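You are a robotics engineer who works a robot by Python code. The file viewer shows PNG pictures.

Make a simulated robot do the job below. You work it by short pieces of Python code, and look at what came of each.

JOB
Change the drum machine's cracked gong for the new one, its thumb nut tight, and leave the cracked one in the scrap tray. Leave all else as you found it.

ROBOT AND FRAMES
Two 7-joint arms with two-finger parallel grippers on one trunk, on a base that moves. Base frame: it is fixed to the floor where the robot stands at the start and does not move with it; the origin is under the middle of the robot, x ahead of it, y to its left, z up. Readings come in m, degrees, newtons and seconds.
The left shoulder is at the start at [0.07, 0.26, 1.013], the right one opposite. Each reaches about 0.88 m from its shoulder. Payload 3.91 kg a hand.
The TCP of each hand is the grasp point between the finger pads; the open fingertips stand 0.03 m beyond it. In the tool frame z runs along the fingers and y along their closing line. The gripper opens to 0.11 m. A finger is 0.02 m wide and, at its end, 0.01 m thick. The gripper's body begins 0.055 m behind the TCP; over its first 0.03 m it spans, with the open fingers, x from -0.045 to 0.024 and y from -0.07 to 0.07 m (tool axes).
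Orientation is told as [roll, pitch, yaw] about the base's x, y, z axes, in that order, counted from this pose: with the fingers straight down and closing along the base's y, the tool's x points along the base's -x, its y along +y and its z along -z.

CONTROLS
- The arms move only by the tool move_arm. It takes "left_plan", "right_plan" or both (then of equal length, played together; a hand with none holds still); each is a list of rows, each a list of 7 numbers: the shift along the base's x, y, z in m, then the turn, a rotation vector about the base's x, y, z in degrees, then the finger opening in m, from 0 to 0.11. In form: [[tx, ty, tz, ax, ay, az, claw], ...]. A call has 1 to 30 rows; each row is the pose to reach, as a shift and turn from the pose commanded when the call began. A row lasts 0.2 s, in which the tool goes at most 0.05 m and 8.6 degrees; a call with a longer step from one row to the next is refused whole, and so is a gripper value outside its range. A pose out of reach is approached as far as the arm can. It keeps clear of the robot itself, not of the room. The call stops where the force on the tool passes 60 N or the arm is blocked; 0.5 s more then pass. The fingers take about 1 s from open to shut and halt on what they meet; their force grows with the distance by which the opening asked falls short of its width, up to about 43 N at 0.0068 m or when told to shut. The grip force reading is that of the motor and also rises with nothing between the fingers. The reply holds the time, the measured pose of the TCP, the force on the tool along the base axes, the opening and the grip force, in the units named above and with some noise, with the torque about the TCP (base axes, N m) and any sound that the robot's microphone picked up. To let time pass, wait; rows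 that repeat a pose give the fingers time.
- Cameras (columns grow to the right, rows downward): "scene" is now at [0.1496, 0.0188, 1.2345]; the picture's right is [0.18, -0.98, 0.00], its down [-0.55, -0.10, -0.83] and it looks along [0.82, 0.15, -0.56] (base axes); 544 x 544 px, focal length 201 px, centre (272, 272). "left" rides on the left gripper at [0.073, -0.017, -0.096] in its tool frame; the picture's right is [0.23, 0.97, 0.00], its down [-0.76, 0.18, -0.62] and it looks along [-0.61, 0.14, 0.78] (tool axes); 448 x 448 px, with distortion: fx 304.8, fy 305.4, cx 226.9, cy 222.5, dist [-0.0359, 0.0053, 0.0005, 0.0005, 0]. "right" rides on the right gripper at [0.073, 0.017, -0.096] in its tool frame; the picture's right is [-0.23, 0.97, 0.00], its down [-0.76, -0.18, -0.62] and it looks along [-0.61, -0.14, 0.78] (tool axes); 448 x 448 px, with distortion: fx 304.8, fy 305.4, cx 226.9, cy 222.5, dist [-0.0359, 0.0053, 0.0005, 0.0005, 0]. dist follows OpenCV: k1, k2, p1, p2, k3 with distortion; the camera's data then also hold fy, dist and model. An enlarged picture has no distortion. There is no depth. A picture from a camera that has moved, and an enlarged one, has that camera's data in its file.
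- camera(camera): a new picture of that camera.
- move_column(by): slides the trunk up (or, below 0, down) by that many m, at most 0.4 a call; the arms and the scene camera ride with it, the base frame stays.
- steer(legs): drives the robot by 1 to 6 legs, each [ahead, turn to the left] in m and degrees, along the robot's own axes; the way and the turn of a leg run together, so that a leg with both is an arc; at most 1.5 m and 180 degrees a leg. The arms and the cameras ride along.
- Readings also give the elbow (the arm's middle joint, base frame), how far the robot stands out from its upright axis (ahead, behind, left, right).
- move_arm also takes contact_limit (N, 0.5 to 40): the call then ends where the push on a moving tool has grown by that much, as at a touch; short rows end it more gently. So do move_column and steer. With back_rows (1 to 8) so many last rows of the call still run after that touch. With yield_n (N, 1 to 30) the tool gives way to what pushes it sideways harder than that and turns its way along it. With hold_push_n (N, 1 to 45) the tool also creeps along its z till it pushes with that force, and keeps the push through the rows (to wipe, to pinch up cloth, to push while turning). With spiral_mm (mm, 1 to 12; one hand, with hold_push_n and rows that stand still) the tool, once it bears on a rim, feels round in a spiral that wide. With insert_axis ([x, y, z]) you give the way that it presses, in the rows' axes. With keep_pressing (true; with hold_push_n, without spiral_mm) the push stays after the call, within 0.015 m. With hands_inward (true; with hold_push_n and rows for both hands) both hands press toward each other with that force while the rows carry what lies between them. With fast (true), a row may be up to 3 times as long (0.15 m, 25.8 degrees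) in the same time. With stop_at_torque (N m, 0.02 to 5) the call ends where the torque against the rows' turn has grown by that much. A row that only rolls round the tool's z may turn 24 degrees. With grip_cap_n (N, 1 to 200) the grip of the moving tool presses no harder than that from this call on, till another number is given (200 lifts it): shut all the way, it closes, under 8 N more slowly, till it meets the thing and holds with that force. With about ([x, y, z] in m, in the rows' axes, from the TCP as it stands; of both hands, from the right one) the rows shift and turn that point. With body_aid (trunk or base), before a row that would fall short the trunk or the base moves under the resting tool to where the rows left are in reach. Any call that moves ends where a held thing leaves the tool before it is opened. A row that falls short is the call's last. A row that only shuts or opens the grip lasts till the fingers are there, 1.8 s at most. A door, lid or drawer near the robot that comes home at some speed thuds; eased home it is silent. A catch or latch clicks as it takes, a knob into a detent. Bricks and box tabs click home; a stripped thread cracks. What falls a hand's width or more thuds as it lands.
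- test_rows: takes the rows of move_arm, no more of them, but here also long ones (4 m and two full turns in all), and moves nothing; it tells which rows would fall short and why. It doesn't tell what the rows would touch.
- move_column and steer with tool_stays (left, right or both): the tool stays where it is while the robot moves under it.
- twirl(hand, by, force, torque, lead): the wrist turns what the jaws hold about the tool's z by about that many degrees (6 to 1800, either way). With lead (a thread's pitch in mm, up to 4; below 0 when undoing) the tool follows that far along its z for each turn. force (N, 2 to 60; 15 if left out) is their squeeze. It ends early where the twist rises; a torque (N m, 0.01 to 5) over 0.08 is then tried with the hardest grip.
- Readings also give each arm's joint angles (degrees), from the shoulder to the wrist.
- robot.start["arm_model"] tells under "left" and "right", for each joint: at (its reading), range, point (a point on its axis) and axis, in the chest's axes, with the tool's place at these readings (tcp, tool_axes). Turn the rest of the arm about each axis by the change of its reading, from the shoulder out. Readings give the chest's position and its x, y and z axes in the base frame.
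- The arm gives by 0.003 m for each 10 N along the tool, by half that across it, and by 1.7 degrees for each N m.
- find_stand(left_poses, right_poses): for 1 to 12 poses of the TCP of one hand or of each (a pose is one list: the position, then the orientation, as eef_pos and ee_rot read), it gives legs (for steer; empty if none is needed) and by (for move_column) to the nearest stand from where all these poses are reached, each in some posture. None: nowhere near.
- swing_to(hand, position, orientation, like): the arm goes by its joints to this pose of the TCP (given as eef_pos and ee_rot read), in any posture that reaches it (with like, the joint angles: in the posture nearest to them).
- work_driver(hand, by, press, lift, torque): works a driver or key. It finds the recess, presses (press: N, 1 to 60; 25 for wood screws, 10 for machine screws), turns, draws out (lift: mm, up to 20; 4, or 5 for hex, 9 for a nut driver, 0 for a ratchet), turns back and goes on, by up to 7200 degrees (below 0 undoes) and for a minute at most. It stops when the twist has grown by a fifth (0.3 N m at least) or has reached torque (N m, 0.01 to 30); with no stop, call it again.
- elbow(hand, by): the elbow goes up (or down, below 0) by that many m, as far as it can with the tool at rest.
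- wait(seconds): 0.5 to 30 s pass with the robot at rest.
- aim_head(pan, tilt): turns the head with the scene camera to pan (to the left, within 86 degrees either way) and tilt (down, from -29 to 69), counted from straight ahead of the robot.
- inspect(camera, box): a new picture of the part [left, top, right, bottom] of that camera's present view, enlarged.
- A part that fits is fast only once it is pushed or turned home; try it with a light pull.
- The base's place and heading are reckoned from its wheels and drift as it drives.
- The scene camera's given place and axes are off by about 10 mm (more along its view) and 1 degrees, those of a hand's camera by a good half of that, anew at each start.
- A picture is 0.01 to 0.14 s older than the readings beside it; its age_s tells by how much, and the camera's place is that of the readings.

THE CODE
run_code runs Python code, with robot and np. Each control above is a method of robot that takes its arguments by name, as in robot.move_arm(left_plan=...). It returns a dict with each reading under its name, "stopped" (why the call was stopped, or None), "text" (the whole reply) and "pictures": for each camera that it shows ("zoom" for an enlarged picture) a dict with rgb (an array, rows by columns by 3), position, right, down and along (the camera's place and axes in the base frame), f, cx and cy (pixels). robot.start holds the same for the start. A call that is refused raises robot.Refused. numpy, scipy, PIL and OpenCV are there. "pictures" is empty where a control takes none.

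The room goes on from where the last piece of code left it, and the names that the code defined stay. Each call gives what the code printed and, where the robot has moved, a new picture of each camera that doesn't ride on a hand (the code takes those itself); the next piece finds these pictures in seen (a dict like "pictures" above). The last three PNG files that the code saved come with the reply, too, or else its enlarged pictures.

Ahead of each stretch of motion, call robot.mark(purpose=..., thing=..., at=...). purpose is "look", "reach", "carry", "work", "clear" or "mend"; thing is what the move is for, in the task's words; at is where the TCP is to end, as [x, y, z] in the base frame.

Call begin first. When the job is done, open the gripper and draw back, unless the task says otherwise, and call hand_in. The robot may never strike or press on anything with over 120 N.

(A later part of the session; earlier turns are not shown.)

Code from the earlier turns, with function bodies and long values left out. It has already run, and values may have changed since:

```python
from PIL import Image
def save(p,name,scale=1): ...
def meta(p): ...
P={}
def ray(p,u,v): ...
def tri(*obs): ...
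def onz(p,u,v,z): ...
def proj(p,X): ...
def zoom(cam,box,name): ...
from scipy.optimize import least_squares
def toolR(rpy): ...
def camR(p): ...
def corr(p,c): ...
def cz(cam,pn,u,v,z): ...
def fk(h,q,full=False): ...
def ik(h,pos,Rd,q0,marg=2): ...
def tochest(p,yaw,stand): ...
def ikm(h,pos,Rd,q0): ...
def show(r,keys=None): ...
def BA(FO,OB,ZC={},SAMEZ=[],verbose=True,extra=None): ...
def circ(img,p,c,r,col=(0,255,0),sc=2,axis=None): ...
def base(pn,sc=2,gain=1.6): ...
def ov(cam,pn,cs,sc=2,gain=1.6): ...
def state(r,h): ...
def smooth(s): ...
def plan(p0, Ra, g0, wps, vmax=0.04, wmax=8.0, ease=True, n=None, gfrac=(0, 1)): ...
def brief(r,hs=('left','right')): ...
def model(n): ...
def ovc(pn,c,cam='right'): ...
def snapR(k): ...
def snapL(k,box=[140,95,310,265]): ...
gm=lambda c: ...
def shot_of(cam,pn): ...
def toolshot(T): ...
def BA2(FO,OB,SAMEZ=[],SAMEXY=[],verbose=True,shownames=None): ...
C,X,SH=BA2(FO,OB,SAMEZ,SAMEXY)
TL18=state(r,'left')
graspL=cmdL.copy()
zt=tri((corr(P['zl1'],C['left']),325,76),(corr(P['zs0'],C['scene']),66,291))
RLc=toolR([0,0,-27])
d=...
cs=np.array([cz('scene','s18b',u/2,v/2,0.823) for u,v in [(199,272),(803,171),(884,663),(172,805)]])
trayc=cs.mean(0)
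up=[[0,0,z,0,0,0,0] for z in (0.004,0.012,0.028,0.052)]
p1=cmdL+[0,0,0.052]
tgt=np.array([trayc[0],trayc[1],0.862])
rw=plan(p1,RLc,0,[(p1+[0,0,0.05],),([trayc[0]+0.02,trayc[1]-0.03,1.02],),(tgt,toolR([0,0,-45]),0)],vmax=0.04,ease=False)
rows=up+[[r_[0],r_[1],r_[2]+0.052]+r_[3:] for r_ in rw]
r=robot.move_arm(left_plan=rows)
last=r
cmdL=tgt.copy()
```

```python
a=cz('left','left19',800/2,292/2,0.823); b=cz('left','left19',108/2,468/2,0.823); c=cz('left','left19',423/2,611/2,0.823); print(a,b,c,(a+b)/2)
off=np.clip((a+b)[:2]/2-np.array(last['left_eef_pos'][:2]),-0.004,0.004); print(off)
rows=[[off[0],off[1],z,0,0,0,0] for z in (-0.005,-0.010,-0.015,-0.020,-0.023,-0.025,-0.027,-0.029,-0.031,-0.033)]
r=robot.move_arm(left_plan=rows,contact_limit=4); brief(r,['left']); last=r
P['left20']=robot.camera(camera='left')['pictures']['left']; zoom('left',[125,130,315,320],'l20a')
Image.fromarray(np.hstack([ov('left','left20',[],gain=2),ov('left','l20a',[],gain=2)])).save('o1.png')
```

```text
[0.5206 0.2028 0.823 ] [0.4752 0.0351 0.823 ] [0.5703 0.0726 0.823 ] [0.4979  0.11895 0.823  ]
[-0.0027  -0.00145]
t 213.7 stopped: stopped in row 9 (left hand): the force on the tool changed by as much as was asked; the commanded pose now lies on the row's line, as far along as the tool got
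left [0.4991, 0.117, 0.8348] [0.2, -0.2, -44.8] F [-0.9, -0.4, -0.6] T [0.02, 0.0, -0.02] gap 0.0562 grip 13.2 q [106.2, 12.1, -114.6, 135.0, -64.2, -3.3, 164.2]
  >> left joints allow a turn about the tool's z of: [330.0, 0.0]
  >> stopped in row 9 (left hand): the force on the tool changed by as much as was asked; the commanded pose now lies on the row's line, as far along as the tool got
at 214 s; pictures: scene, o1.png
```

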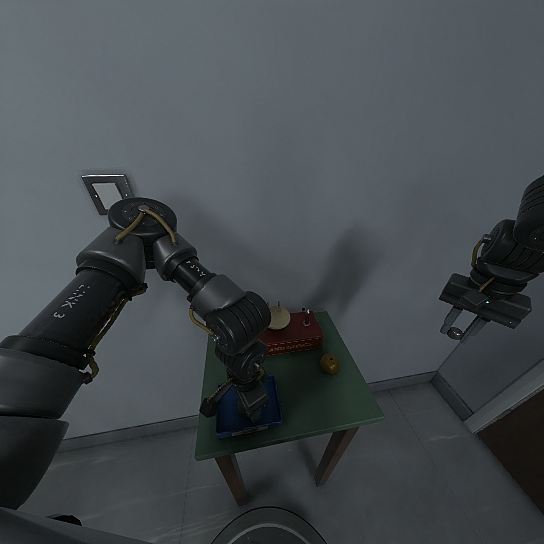

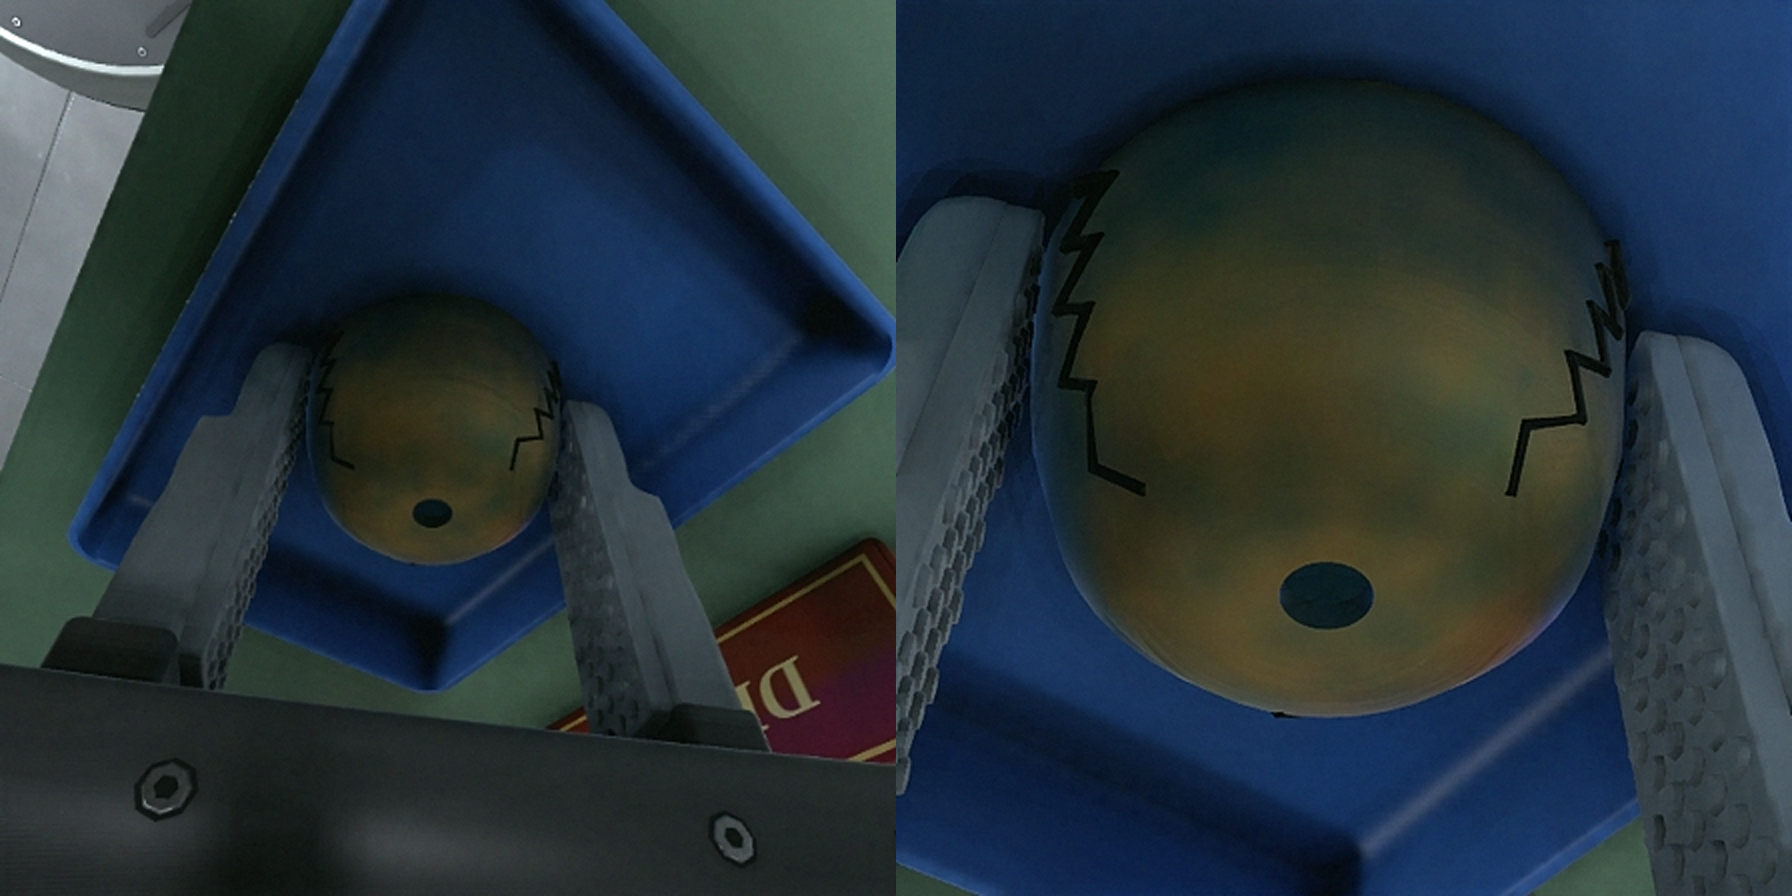

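```python
robot.mark(purpose="clear",thing="cracked gong",at=[0.499,0.117,0.885])
cmdL=np.array([0.4995,0.1168,0.8345])
r=robot.move_arm(left_plan=[[0,0,0,0,0,0,0.068]]); brief(r,['left'])
robot.mark(purpose="reach",thing="new gong",at=[0.6493,-0.0825,0.833])
up=[[0,0,z,0,0,0,0.068] for z in (0.01,0.035)]
p1=cmdL+[0,0,0.035]; tgt=np.array([0.6483,-0.0822,0.885])
rw=plan(p1,toolR([0,0,-45]),0.068,[(p1+[0,0,0.06],),([0.625,-0.08,0.95],),(tgt,toolR([0,0,-27]),0.076)],vmax=0.04,ease=False,gfrac=(0.3,0.8))
rows=up+[[r_[0],r_[1],r_[2]+0.035]+r_[3:] for r_ in rw]
print(len(rows),np.round(np.array(rows)[:,:3]+cmdL,3))
tr=robot.test_rows(left_plan=rows)['text']; print(tr)
if tr.startswith('every'):
    r=robot.move_arm(left_plan=rows); brief(r,['left']); last=r; cmdL=tgt.copy()
    P['left21']=robot.camera(camera='left')['pictures']['left']; TL21=state(r,'left'); gL21=r['left_finger_gap']
    zoom('left',[125,100,315,290],'l21a'); zoom('scene',[295,325,365,395],'s21a')
    hm=lambda h:[(h,0.00375),(h-[0,0,0.033],0.029,(0,200,255))]
    Image.fromarray(np.hstack([ov('left','left21',[],gain=2),ov('left','l21a',hm(X['hole']),gain=2)])).save('o1.png')
    Image.fromarray(ov('scene','s21a',hm(X['hole']))).save('o2.png')
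```

```text
t 214.5 stopped: None
left [0.4992, 0.1168, 0.8349] [-0.1, 0.1, -45.0] F [-0.4, 0.0, 0.0] T [-0.01, -0.04, -0.02] gap 0.0679 grip 0.1 q [106.1, 12.4, -114.5, 134.6, -64.0, -2.8, 163.6]
  >> left_mean force: [-0.06, 0.15, -0.2]
  >> right_mean force: [-0.23, -0.1, -0.81]
  >> left joints allow a turn about the tool's z of: [330.0, 0.0]
12 [[ 0.5    0.117  0.844]
 [ 0.5    0.117  0.87 ]
 [ 0.503  0.111  0.886]
 [ 0.513  0.096  0.9  ]
 [ 0.527  0.074  0.912]
 [ 0.545  0.047  0.92 ]
 [ 0.565  0.018  0.924]
 [ 0.586 -0.011  0.925]
 [ 0.606 -0.038  0.922]
 [ 0.624 -0.061  0.914]
 [ 0.638 -0.076  0.902]
 [ 0.648 -0.082  0.885]]
every row is in reach
t 217.5 stopped: None
left [0.6498, -0.082, 0.8833] [0.1, 0.1, -27.1] F [0.2, 0.1, -0.3] T [-0.03, 0.01, -0.01] gap 0.076 grip 0.0 q [109.4, -15.1, -114.8, 75.8, -65.2, 25.3, 155.5]
  >> left joints allow a turn about the tool's z of: [110.0, -20.0]
at 217 s; pictures: scene, o1.png, o2.png
```

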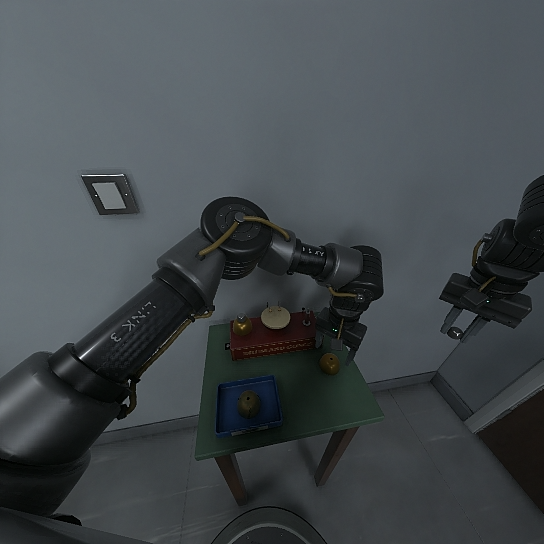

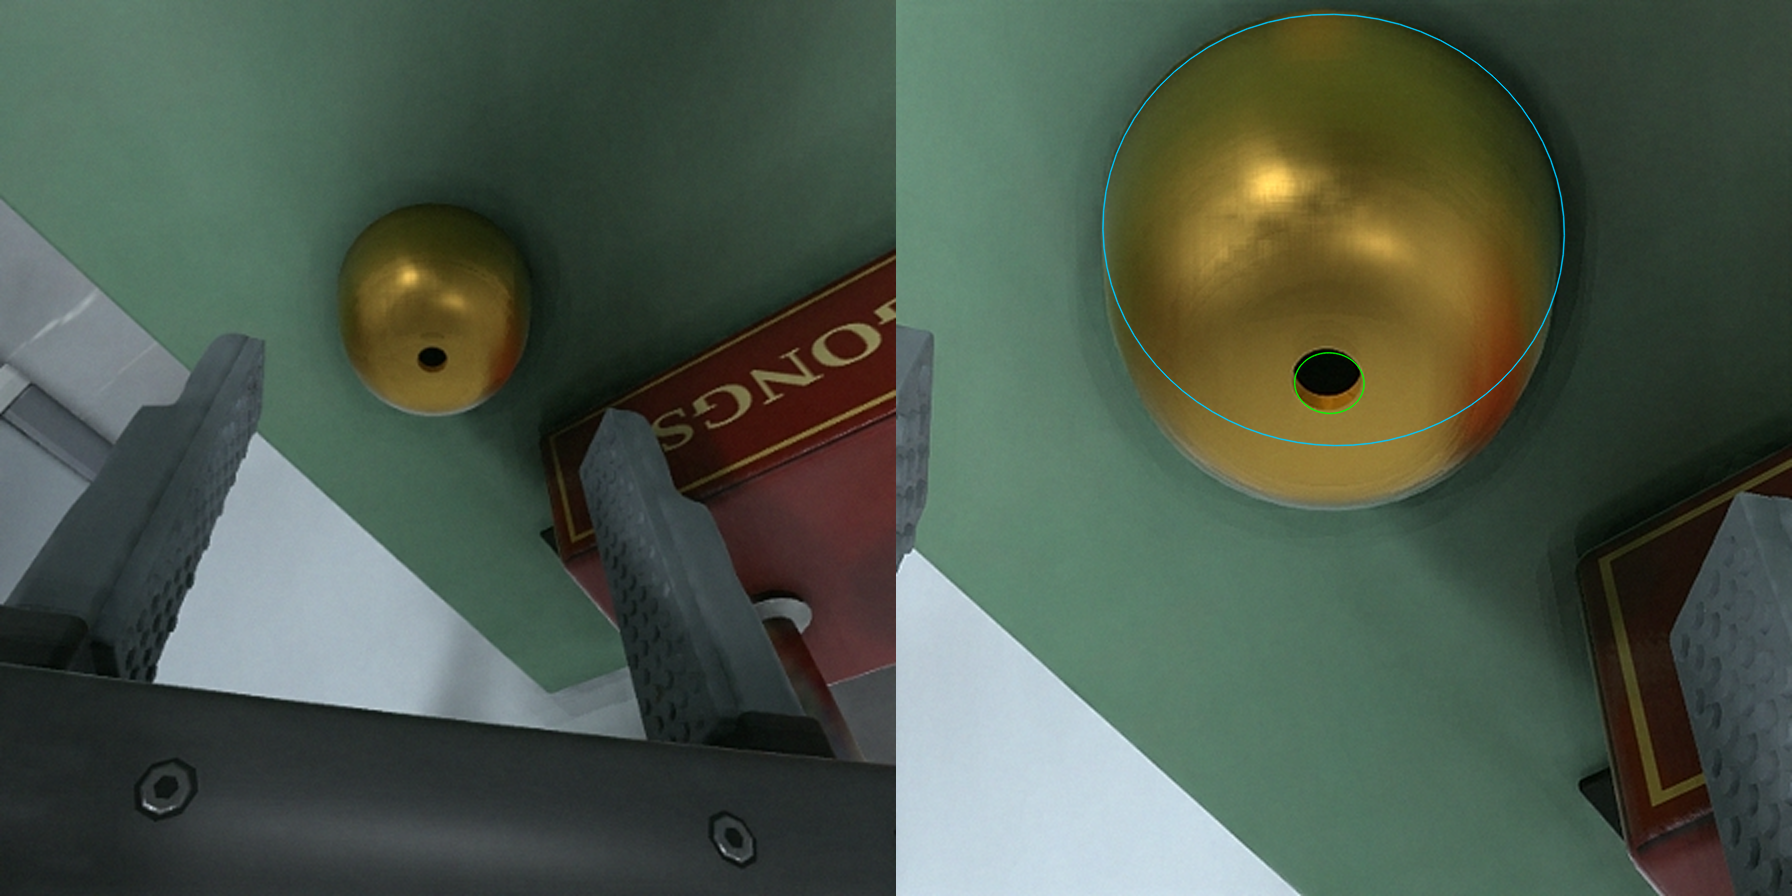

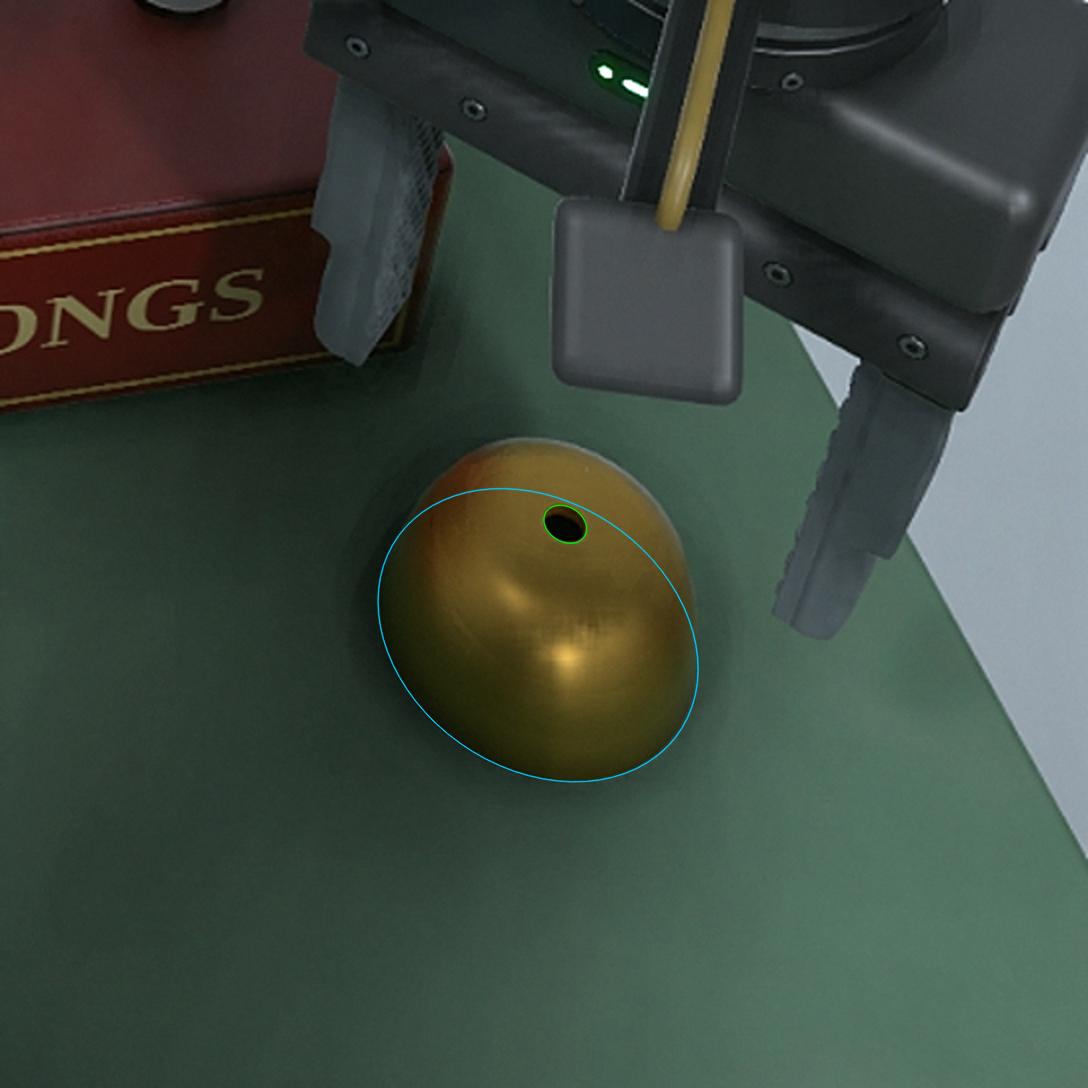

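```python
def tool_pt(cam,pn,u,v,T,zt):
    o,d=ray(corr(P[pn],C[cam]),u,v); o=T[1].T@(o-T[0]); d=T[1].T@d
    return o+d*(zt-o[2])/d[2]
print('old hole in tool',[tool_pt('left','l18a',215,297,TL18,z).round(4) for z in (-0.002,-0.003,-0.004)])
h=cz('left','l21a',216,190,0.8337); print(h, h-TL21[0])
d=np.array([h[0]-TL21[0][0],h[1]-TL21[0][1],0.8325-0.884])
rows=[[d[0]*min(1,s*3),d[1]*min(1,s*3),d[2]*s,0,0,0,0.076-0.007*s] for s in (0.15,0.45,0.75,0.93,1.0)]
r=robot.move_arm(left_plan=rows); brief(r,['left']); cmdL=cmdL+d
zoom('left',[125,130,315,320],'l22a')
r=robot.move_arm(left_plan=[[0,0,0,0,0,0,0]],grip_cap_n=20); brief(r,['left']); last=r
zoom('left',[125,130,315,320],'l23a'); TL23=state(r,'left'); zoom('scene',[295,325,365,395],'s23a')
Image.fromarray(np.hstack([ov('left','l22a',[],gain=2),ov('left','l23a',[],gain=2)])).save('o1.png')
Image.fromarray(ov('scene','s23a',[])).save('o2.png')
```

```text
old hole in tool [array([ 0.0007, -0.0002, -0.002 ]), array([ 0.0017, -0.0004, -0.003 ]), array([ 0.0027, -0.0006, -0.004 ])]
[ 0.6489 -0.0825  0.8337] [-0.0009 -0.0005 -0.0496]
t 218.8 stopped: None
left [0.6484, -0.083, 0.8327] [0.1, -0.2, -27.1] F [0.1, -0.3, -0.6] T [0.01, 0.02, -0.03] gap 0.069 grip 0.0 q [102.6, -15.4, -115.3, 74.8, -65.3, 18.8, 154.7]
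  >> left joints allow a turn about the tool's z of: [130.0, -20.0]
t 220.0 stopped: None
left [0.6482, -0.0829, 0.8324] [0.0, -0.1, -27.2] F [0.1, 0.5, -0.4] T [-0.03, 0.01, -0.01] gap 0.0556 grip 20.7 q [102.5, -15.3, -115.2, 74.7, -65.3, 18.8, 154.6]
  >> left_mean force: [-0.1, 0.02, -0.07]
  >> right_mean force: [0.14, 0.18, -0.59]
  >> left joints allow a turn about the tool's z of: [130.0, -20.0]
at 220 s; pictures: scene, o1.png, o2.png
```

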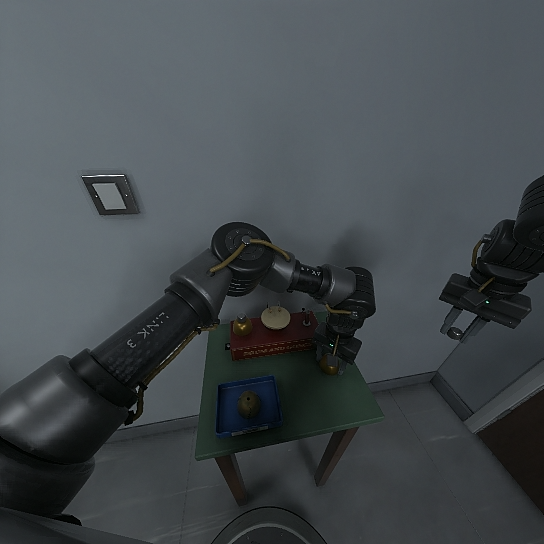

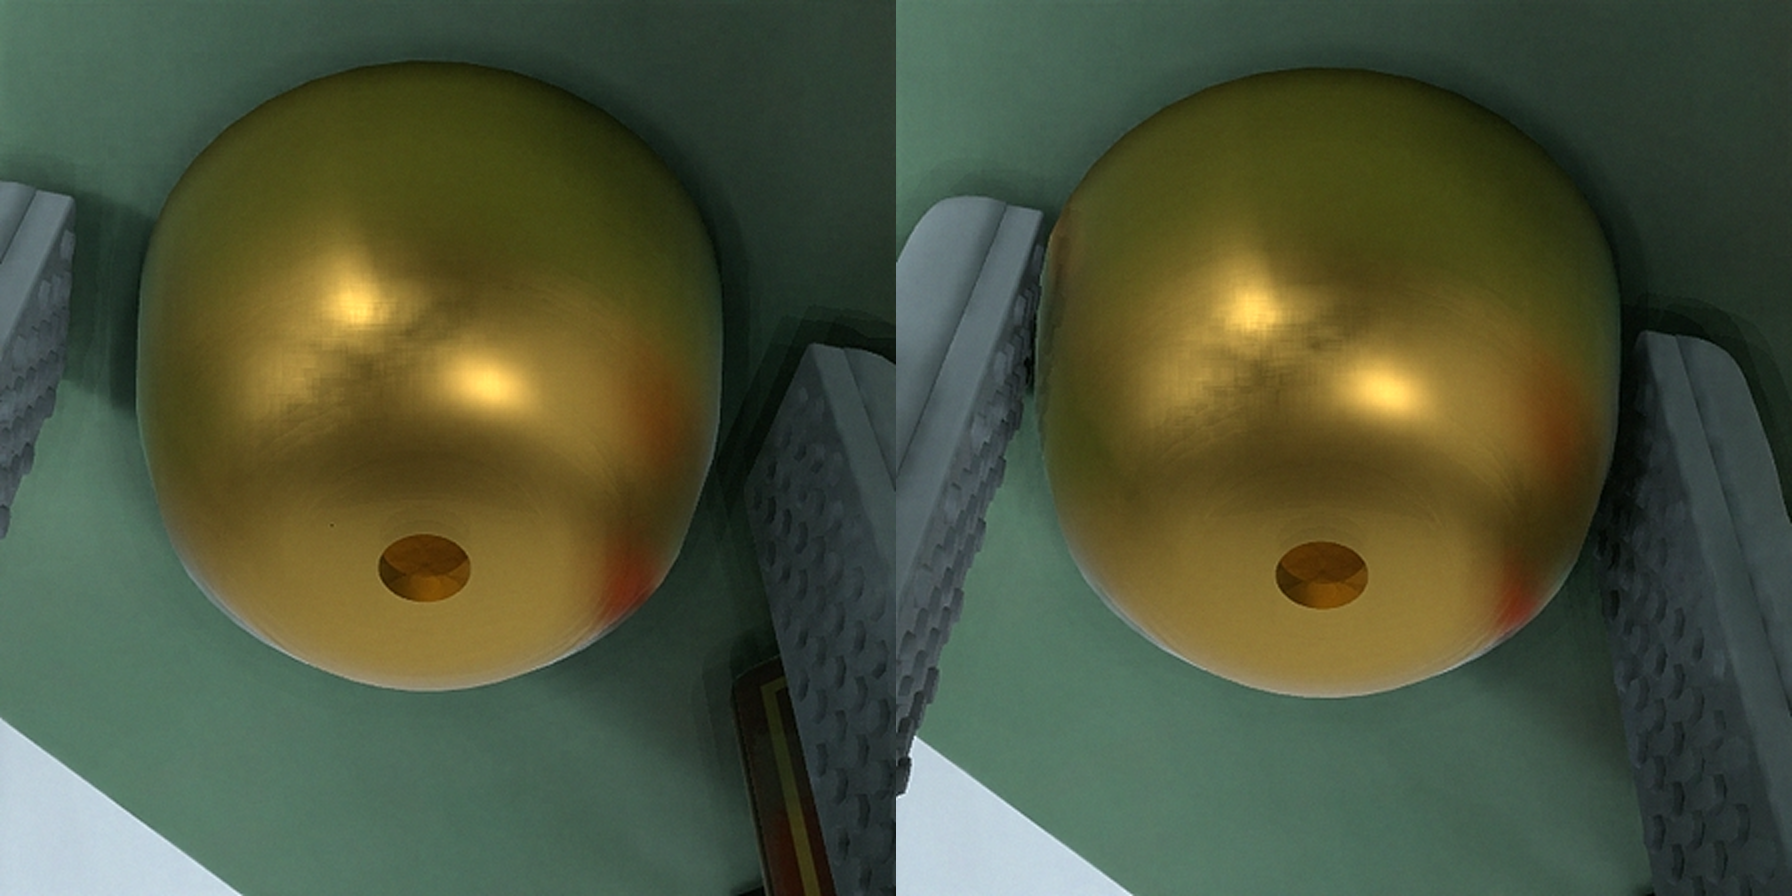

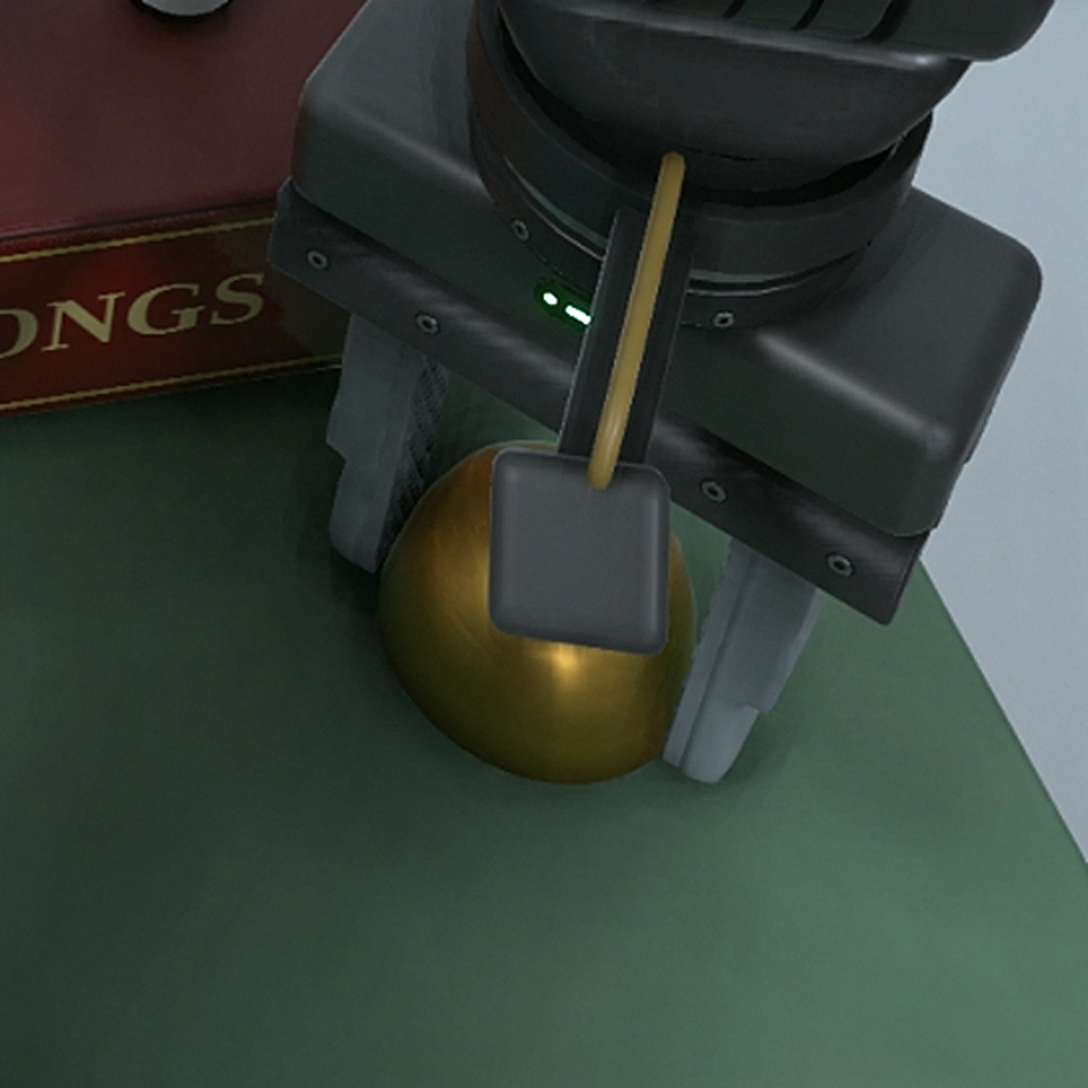

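```python
def solve_gong(pn,T,hole,rimy):
    p=corr(P[pn],C['left'])
    def f(x):
        c=T[0]+T[1]@x; e=list(proj(p,c)-hole)
        pts=[proj(p,T[0]+T[1]@(x+np.array([0.029*np.cos(a),0.029*np.sin(a),0.033]))) for a in np.linspace(-1,1,81)]
        e.append(min(q[1] for q in pts)-rimy); return e
    return least_squares(f,np.zeros(3),x_scale=0.001).x
go=solve_gong('l18a',TL18,np.array([215,297]),39); gn=solve_gong('l23a',TL23,np.array([213,287.5]),34); print(go.round(4),gn.round(4))
dg=RLc@(gn-go); print('world shift of gong in hand',dg.round(4))
robot.mark(purpose="carry",thing="new gong",at=[0.7405,-0.006,0.912])
seatL=graspL-dg
hov=seatL+[0,0,0.056]
up=[[0,0,z,0,0,0,0] for z in (0.008,0.03)]
p1=cmdL+[0,0,0.03]
rw=plan(p1,RLc,0,[(p1+[0,0,0.11],),(hov+[-0.02,-0.018,0.05],),(hov,RLc,0)],vmax=0.036,ease=False)
rows=up+[[r_[0],r_[1],r_[2]+0.03]+r_[3:] for r_ in rw]
e=hov-cmdL
rows+=[[e[0],e[1],e[2]-z,0,0,0,0] for z in (0.01,0.022,0.031,0.036)]
rows=[[float(v) for v in r_] for r_ in rows]
print(len(rows),np.round(np.array(rows)[:,:3]+cmdL,3))
print(robot.test_rows(left_plan=rows)['text'])
```

```text
[ 0.0002 -0.0001 -0.0015] [ 0.0004 -0.0004 -0.0001]
world shift of gong in hand [-0.0002 -0.0002 -0.0013]
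15 [[ 0.647 -0.083  0.842]
 [ 0.647 -0.083  0.864]
 [ 0.65  -0.081  0.898]
 [ 0.657 -0.075  0.927]
 [ 0.667 -0.067  0.951]
 [ 0.679 -0.056  0.969]
 [ 0.693 -0.045  0.981]
 [ 0.707 -0.033  0.988]
 [ 0.72  -0.022  0.988]
 [ 0.732 -0.012  0.981]
 [ 0.74  -0.005  0.968]
 [ 0.74  -0.005  0.958]
 [ 0.74  -0.005  0.946]
 [ 0.74  -0.005  0.937]
 [ 0.74  -0.005  0.932]]
every row is in reach
at 220 s; pictures: scene
```

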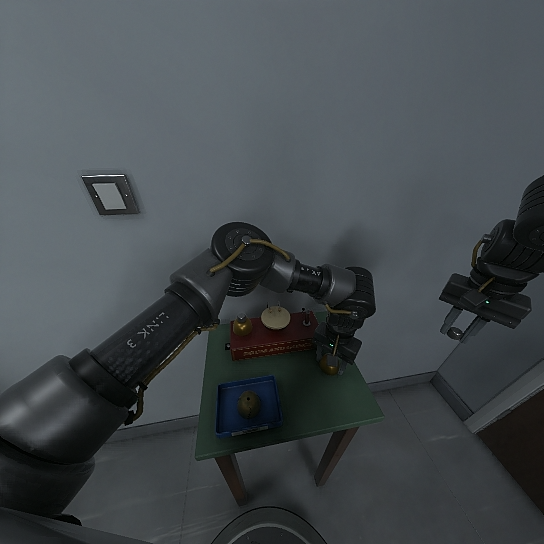

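```python
r=robot.move_arm(left_plan=rows); brief(r,['left']); last=r; cmdL=cmdL+np.array(rows[-1][:3])
snapL(24,[125,130,315,320]); TL24=state(r,'left'); gL24=r['left_finger_gap']
Image.fromarray(np.hstack([ov('left','l18a',[],gain=2),ov('left','l24a',[],gain=2)])).save('o1.png')
Image.fromarray(np.hstack([ov('left','left18',[],gain=2),ov('left','left24',[],gain=2)])).save('o2.png')
Image.fromarray(ov('scene','s24a',[])).save('o3.png')
```

```text
t 223.4 stopped: None
left [0.7415, -0.0054, 0.9331] [0.1, -0.1, -27.2] F [-0.6, -0.5, -1.2] T [-0.03, 0.03, -0.01] gap 0.0556 grip 21.4 q [111.6, -10.0, -120.3, 61.4, -69.6, 34.4, 135.0]
  >> left joints allow a turn about the tool's z of: [330.0, -40.0]
at 223 s; pictures: scene, o1.png, o2.png, o3.png
```

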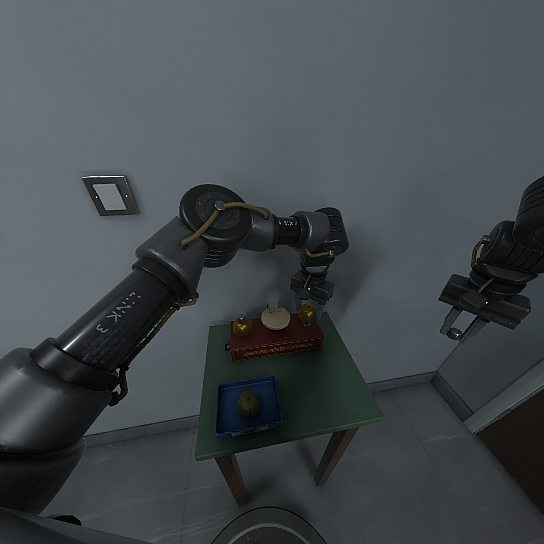

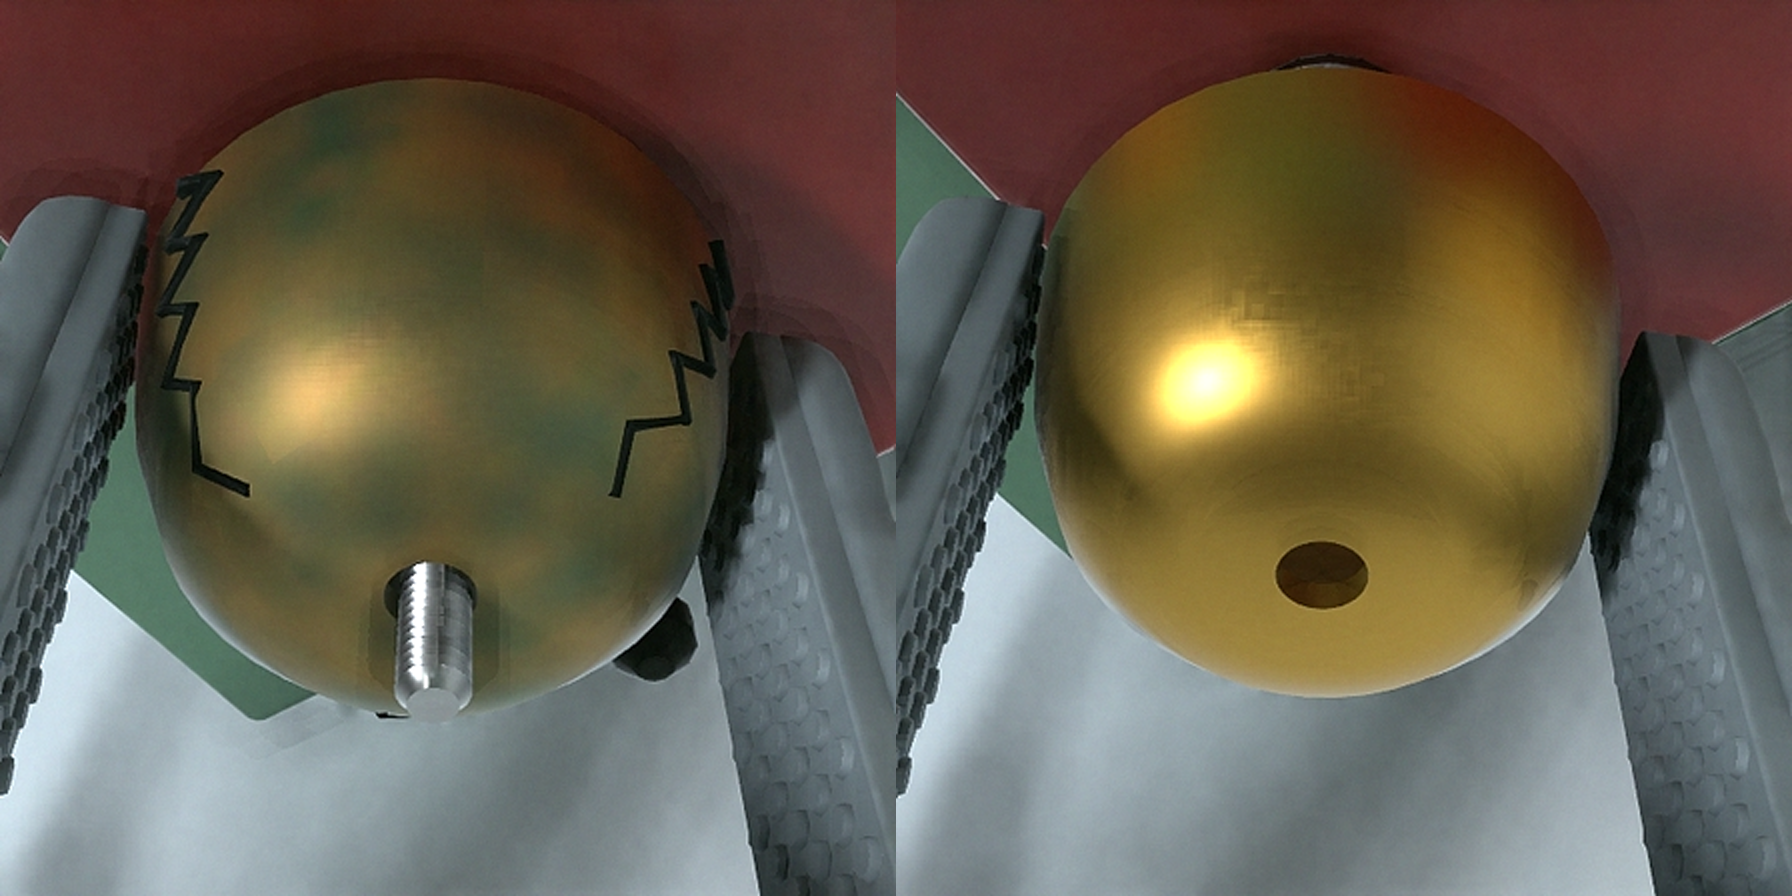

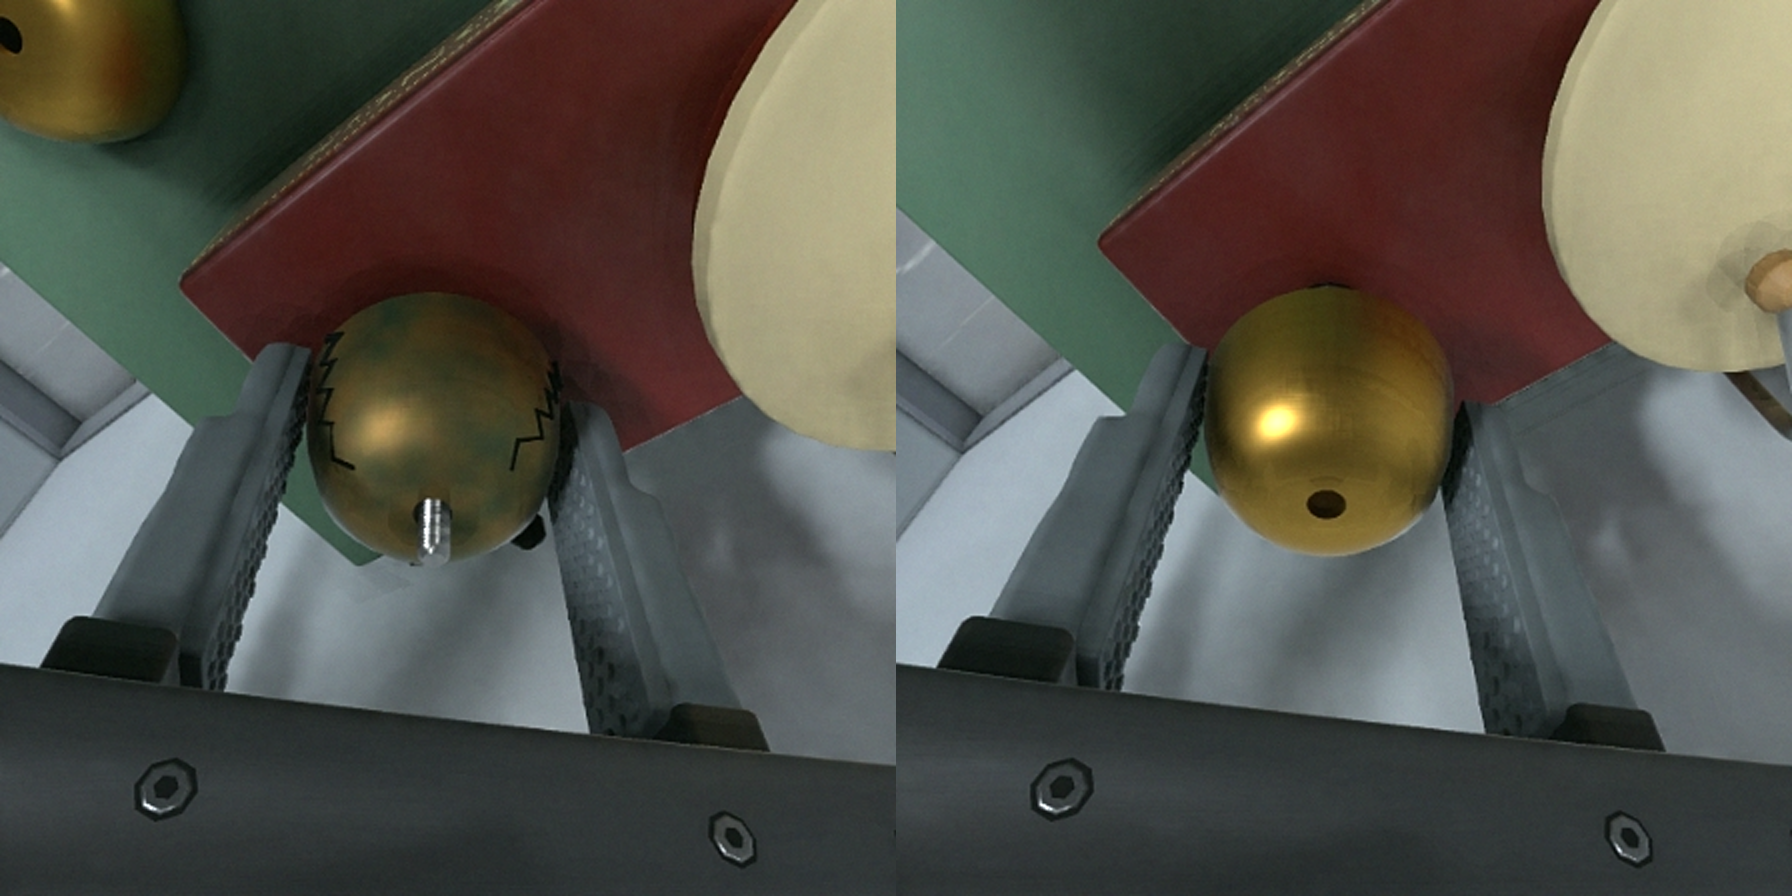

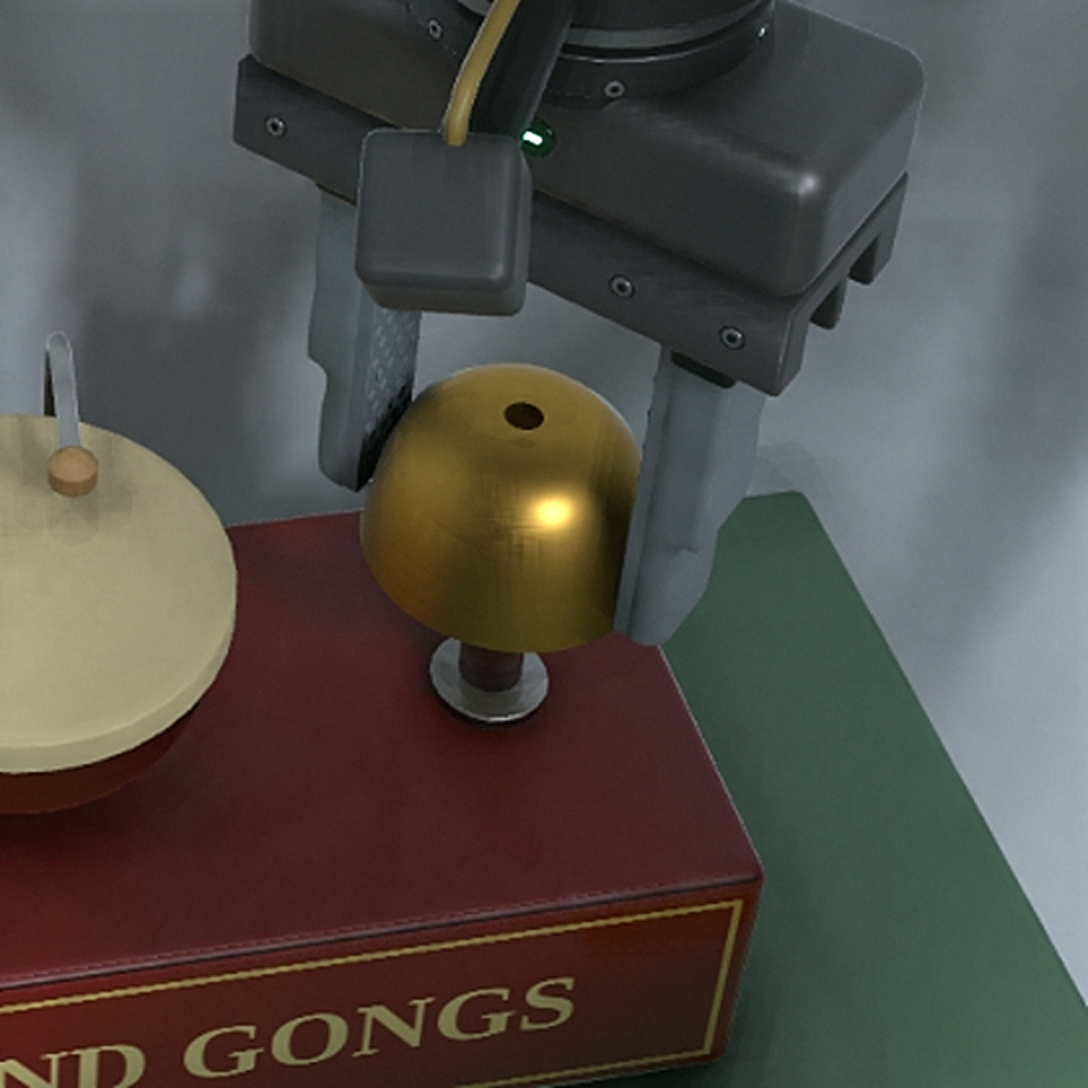

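```python
zb=X['boxFR'][2]
e18=cz('left','left18',179/2,285/2,zb); e24=cz('left','left24',201/2,243/2,zb); print('corner by left cam',e18,e24,X['boxFR'])
s18=cz('scene','s18a',762/2,873/2,zb); s24=cz('scene','s24a',762/2,876/2,zb); print('corner by scene',s18,s24)
def shifted(cam,pn,dv):
    q=corr(P[pn],C[cam]); q['position']=q['position']+dv; return q
B=X['boxFR']
stud18=tri((shifted('left','l18a',B-e18),217,352.5),(shifted('scene','s18a',B-s18),259,227.5)); print('stud',stud18)
hole24=tri((shifted('left','l24a',B-e24),213,287.5),(shifted('scene','s24a',B-s24),262,208)); print('hole',hole24)
print('by tool frame: old hole',TL18[0]+(B-e18)+TL18[1]@go,'new hole',TL24[0]+(B-e24)+TL24[1]@gn)
```

```text
corner by left cam [ 0.7037 -0.06    0.8578] [ 0.7046 -0.0595  0.8578] [ 0.705285   -0.06046822  0.85775562]
corner by scene [ 0.7055 -0.0603  0.8578] [ 0.7054 -0.0604  0.8578]
stud (array([ 0.7394, -0.0058,  0.9249]), [0.0002, 0.0002])
hole (array([ 0.7418, -0.0059,  0.934 ]), [0.0, 0.0])
by tool frame: old hole [ 0.74080658 -0.00689308  0.91162224] new hole [ 0.74167652 -0.00656365  0.93318686]
at 223 s; pictures: none, as the robot has not moved
```

```python
rows=[[-0.0013,0.0002,-z,0,0,0,0] for z in (0.002,0.005,0.007,0.009,0.012,0.015,0.018,0.020,0.022,0.024)]
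r=robot.move_arm(left_plan=rows,contact_limit=4); brief(r,['left']); last=r
snapL(25,[125,130,315,320]); TL25=state(r,'left')
Image.fromarray(np.hstack([ov('left','l18a',[],gain=2),ov('left','l25a',[],gain=2)])).save('o1.png')
Image.fromarray(ov('scene','s25a',[])).save('o3.png')
```

```text
t 226.2 stopped: stopped in row 10 (left hand): the force on the tool changed by as much as was asked; the commanded pose now lies on the row's line, as far along as the tool got
left [0.7405, -0.0062, 0.9122] [0.1, -0.2, -27.1] F [0.4, 1.0, 0.8] T [0.0, 0.01, 0.01] gap 0.0556 grip 20.9 q [109.3, -9.7, -120.1, 61.8, -68.8, 32.0, 135.7]
  >> left joints allow a turn about the tool's z of: [330.0, -40.0]
  >> stopped in row 10 (left hand): the force on the tool changed by as much as was asked; the commanded pose now lies on the row's line, as far along as the tool got
at 226 s; pictures: scene, o1.png, o3.png
```

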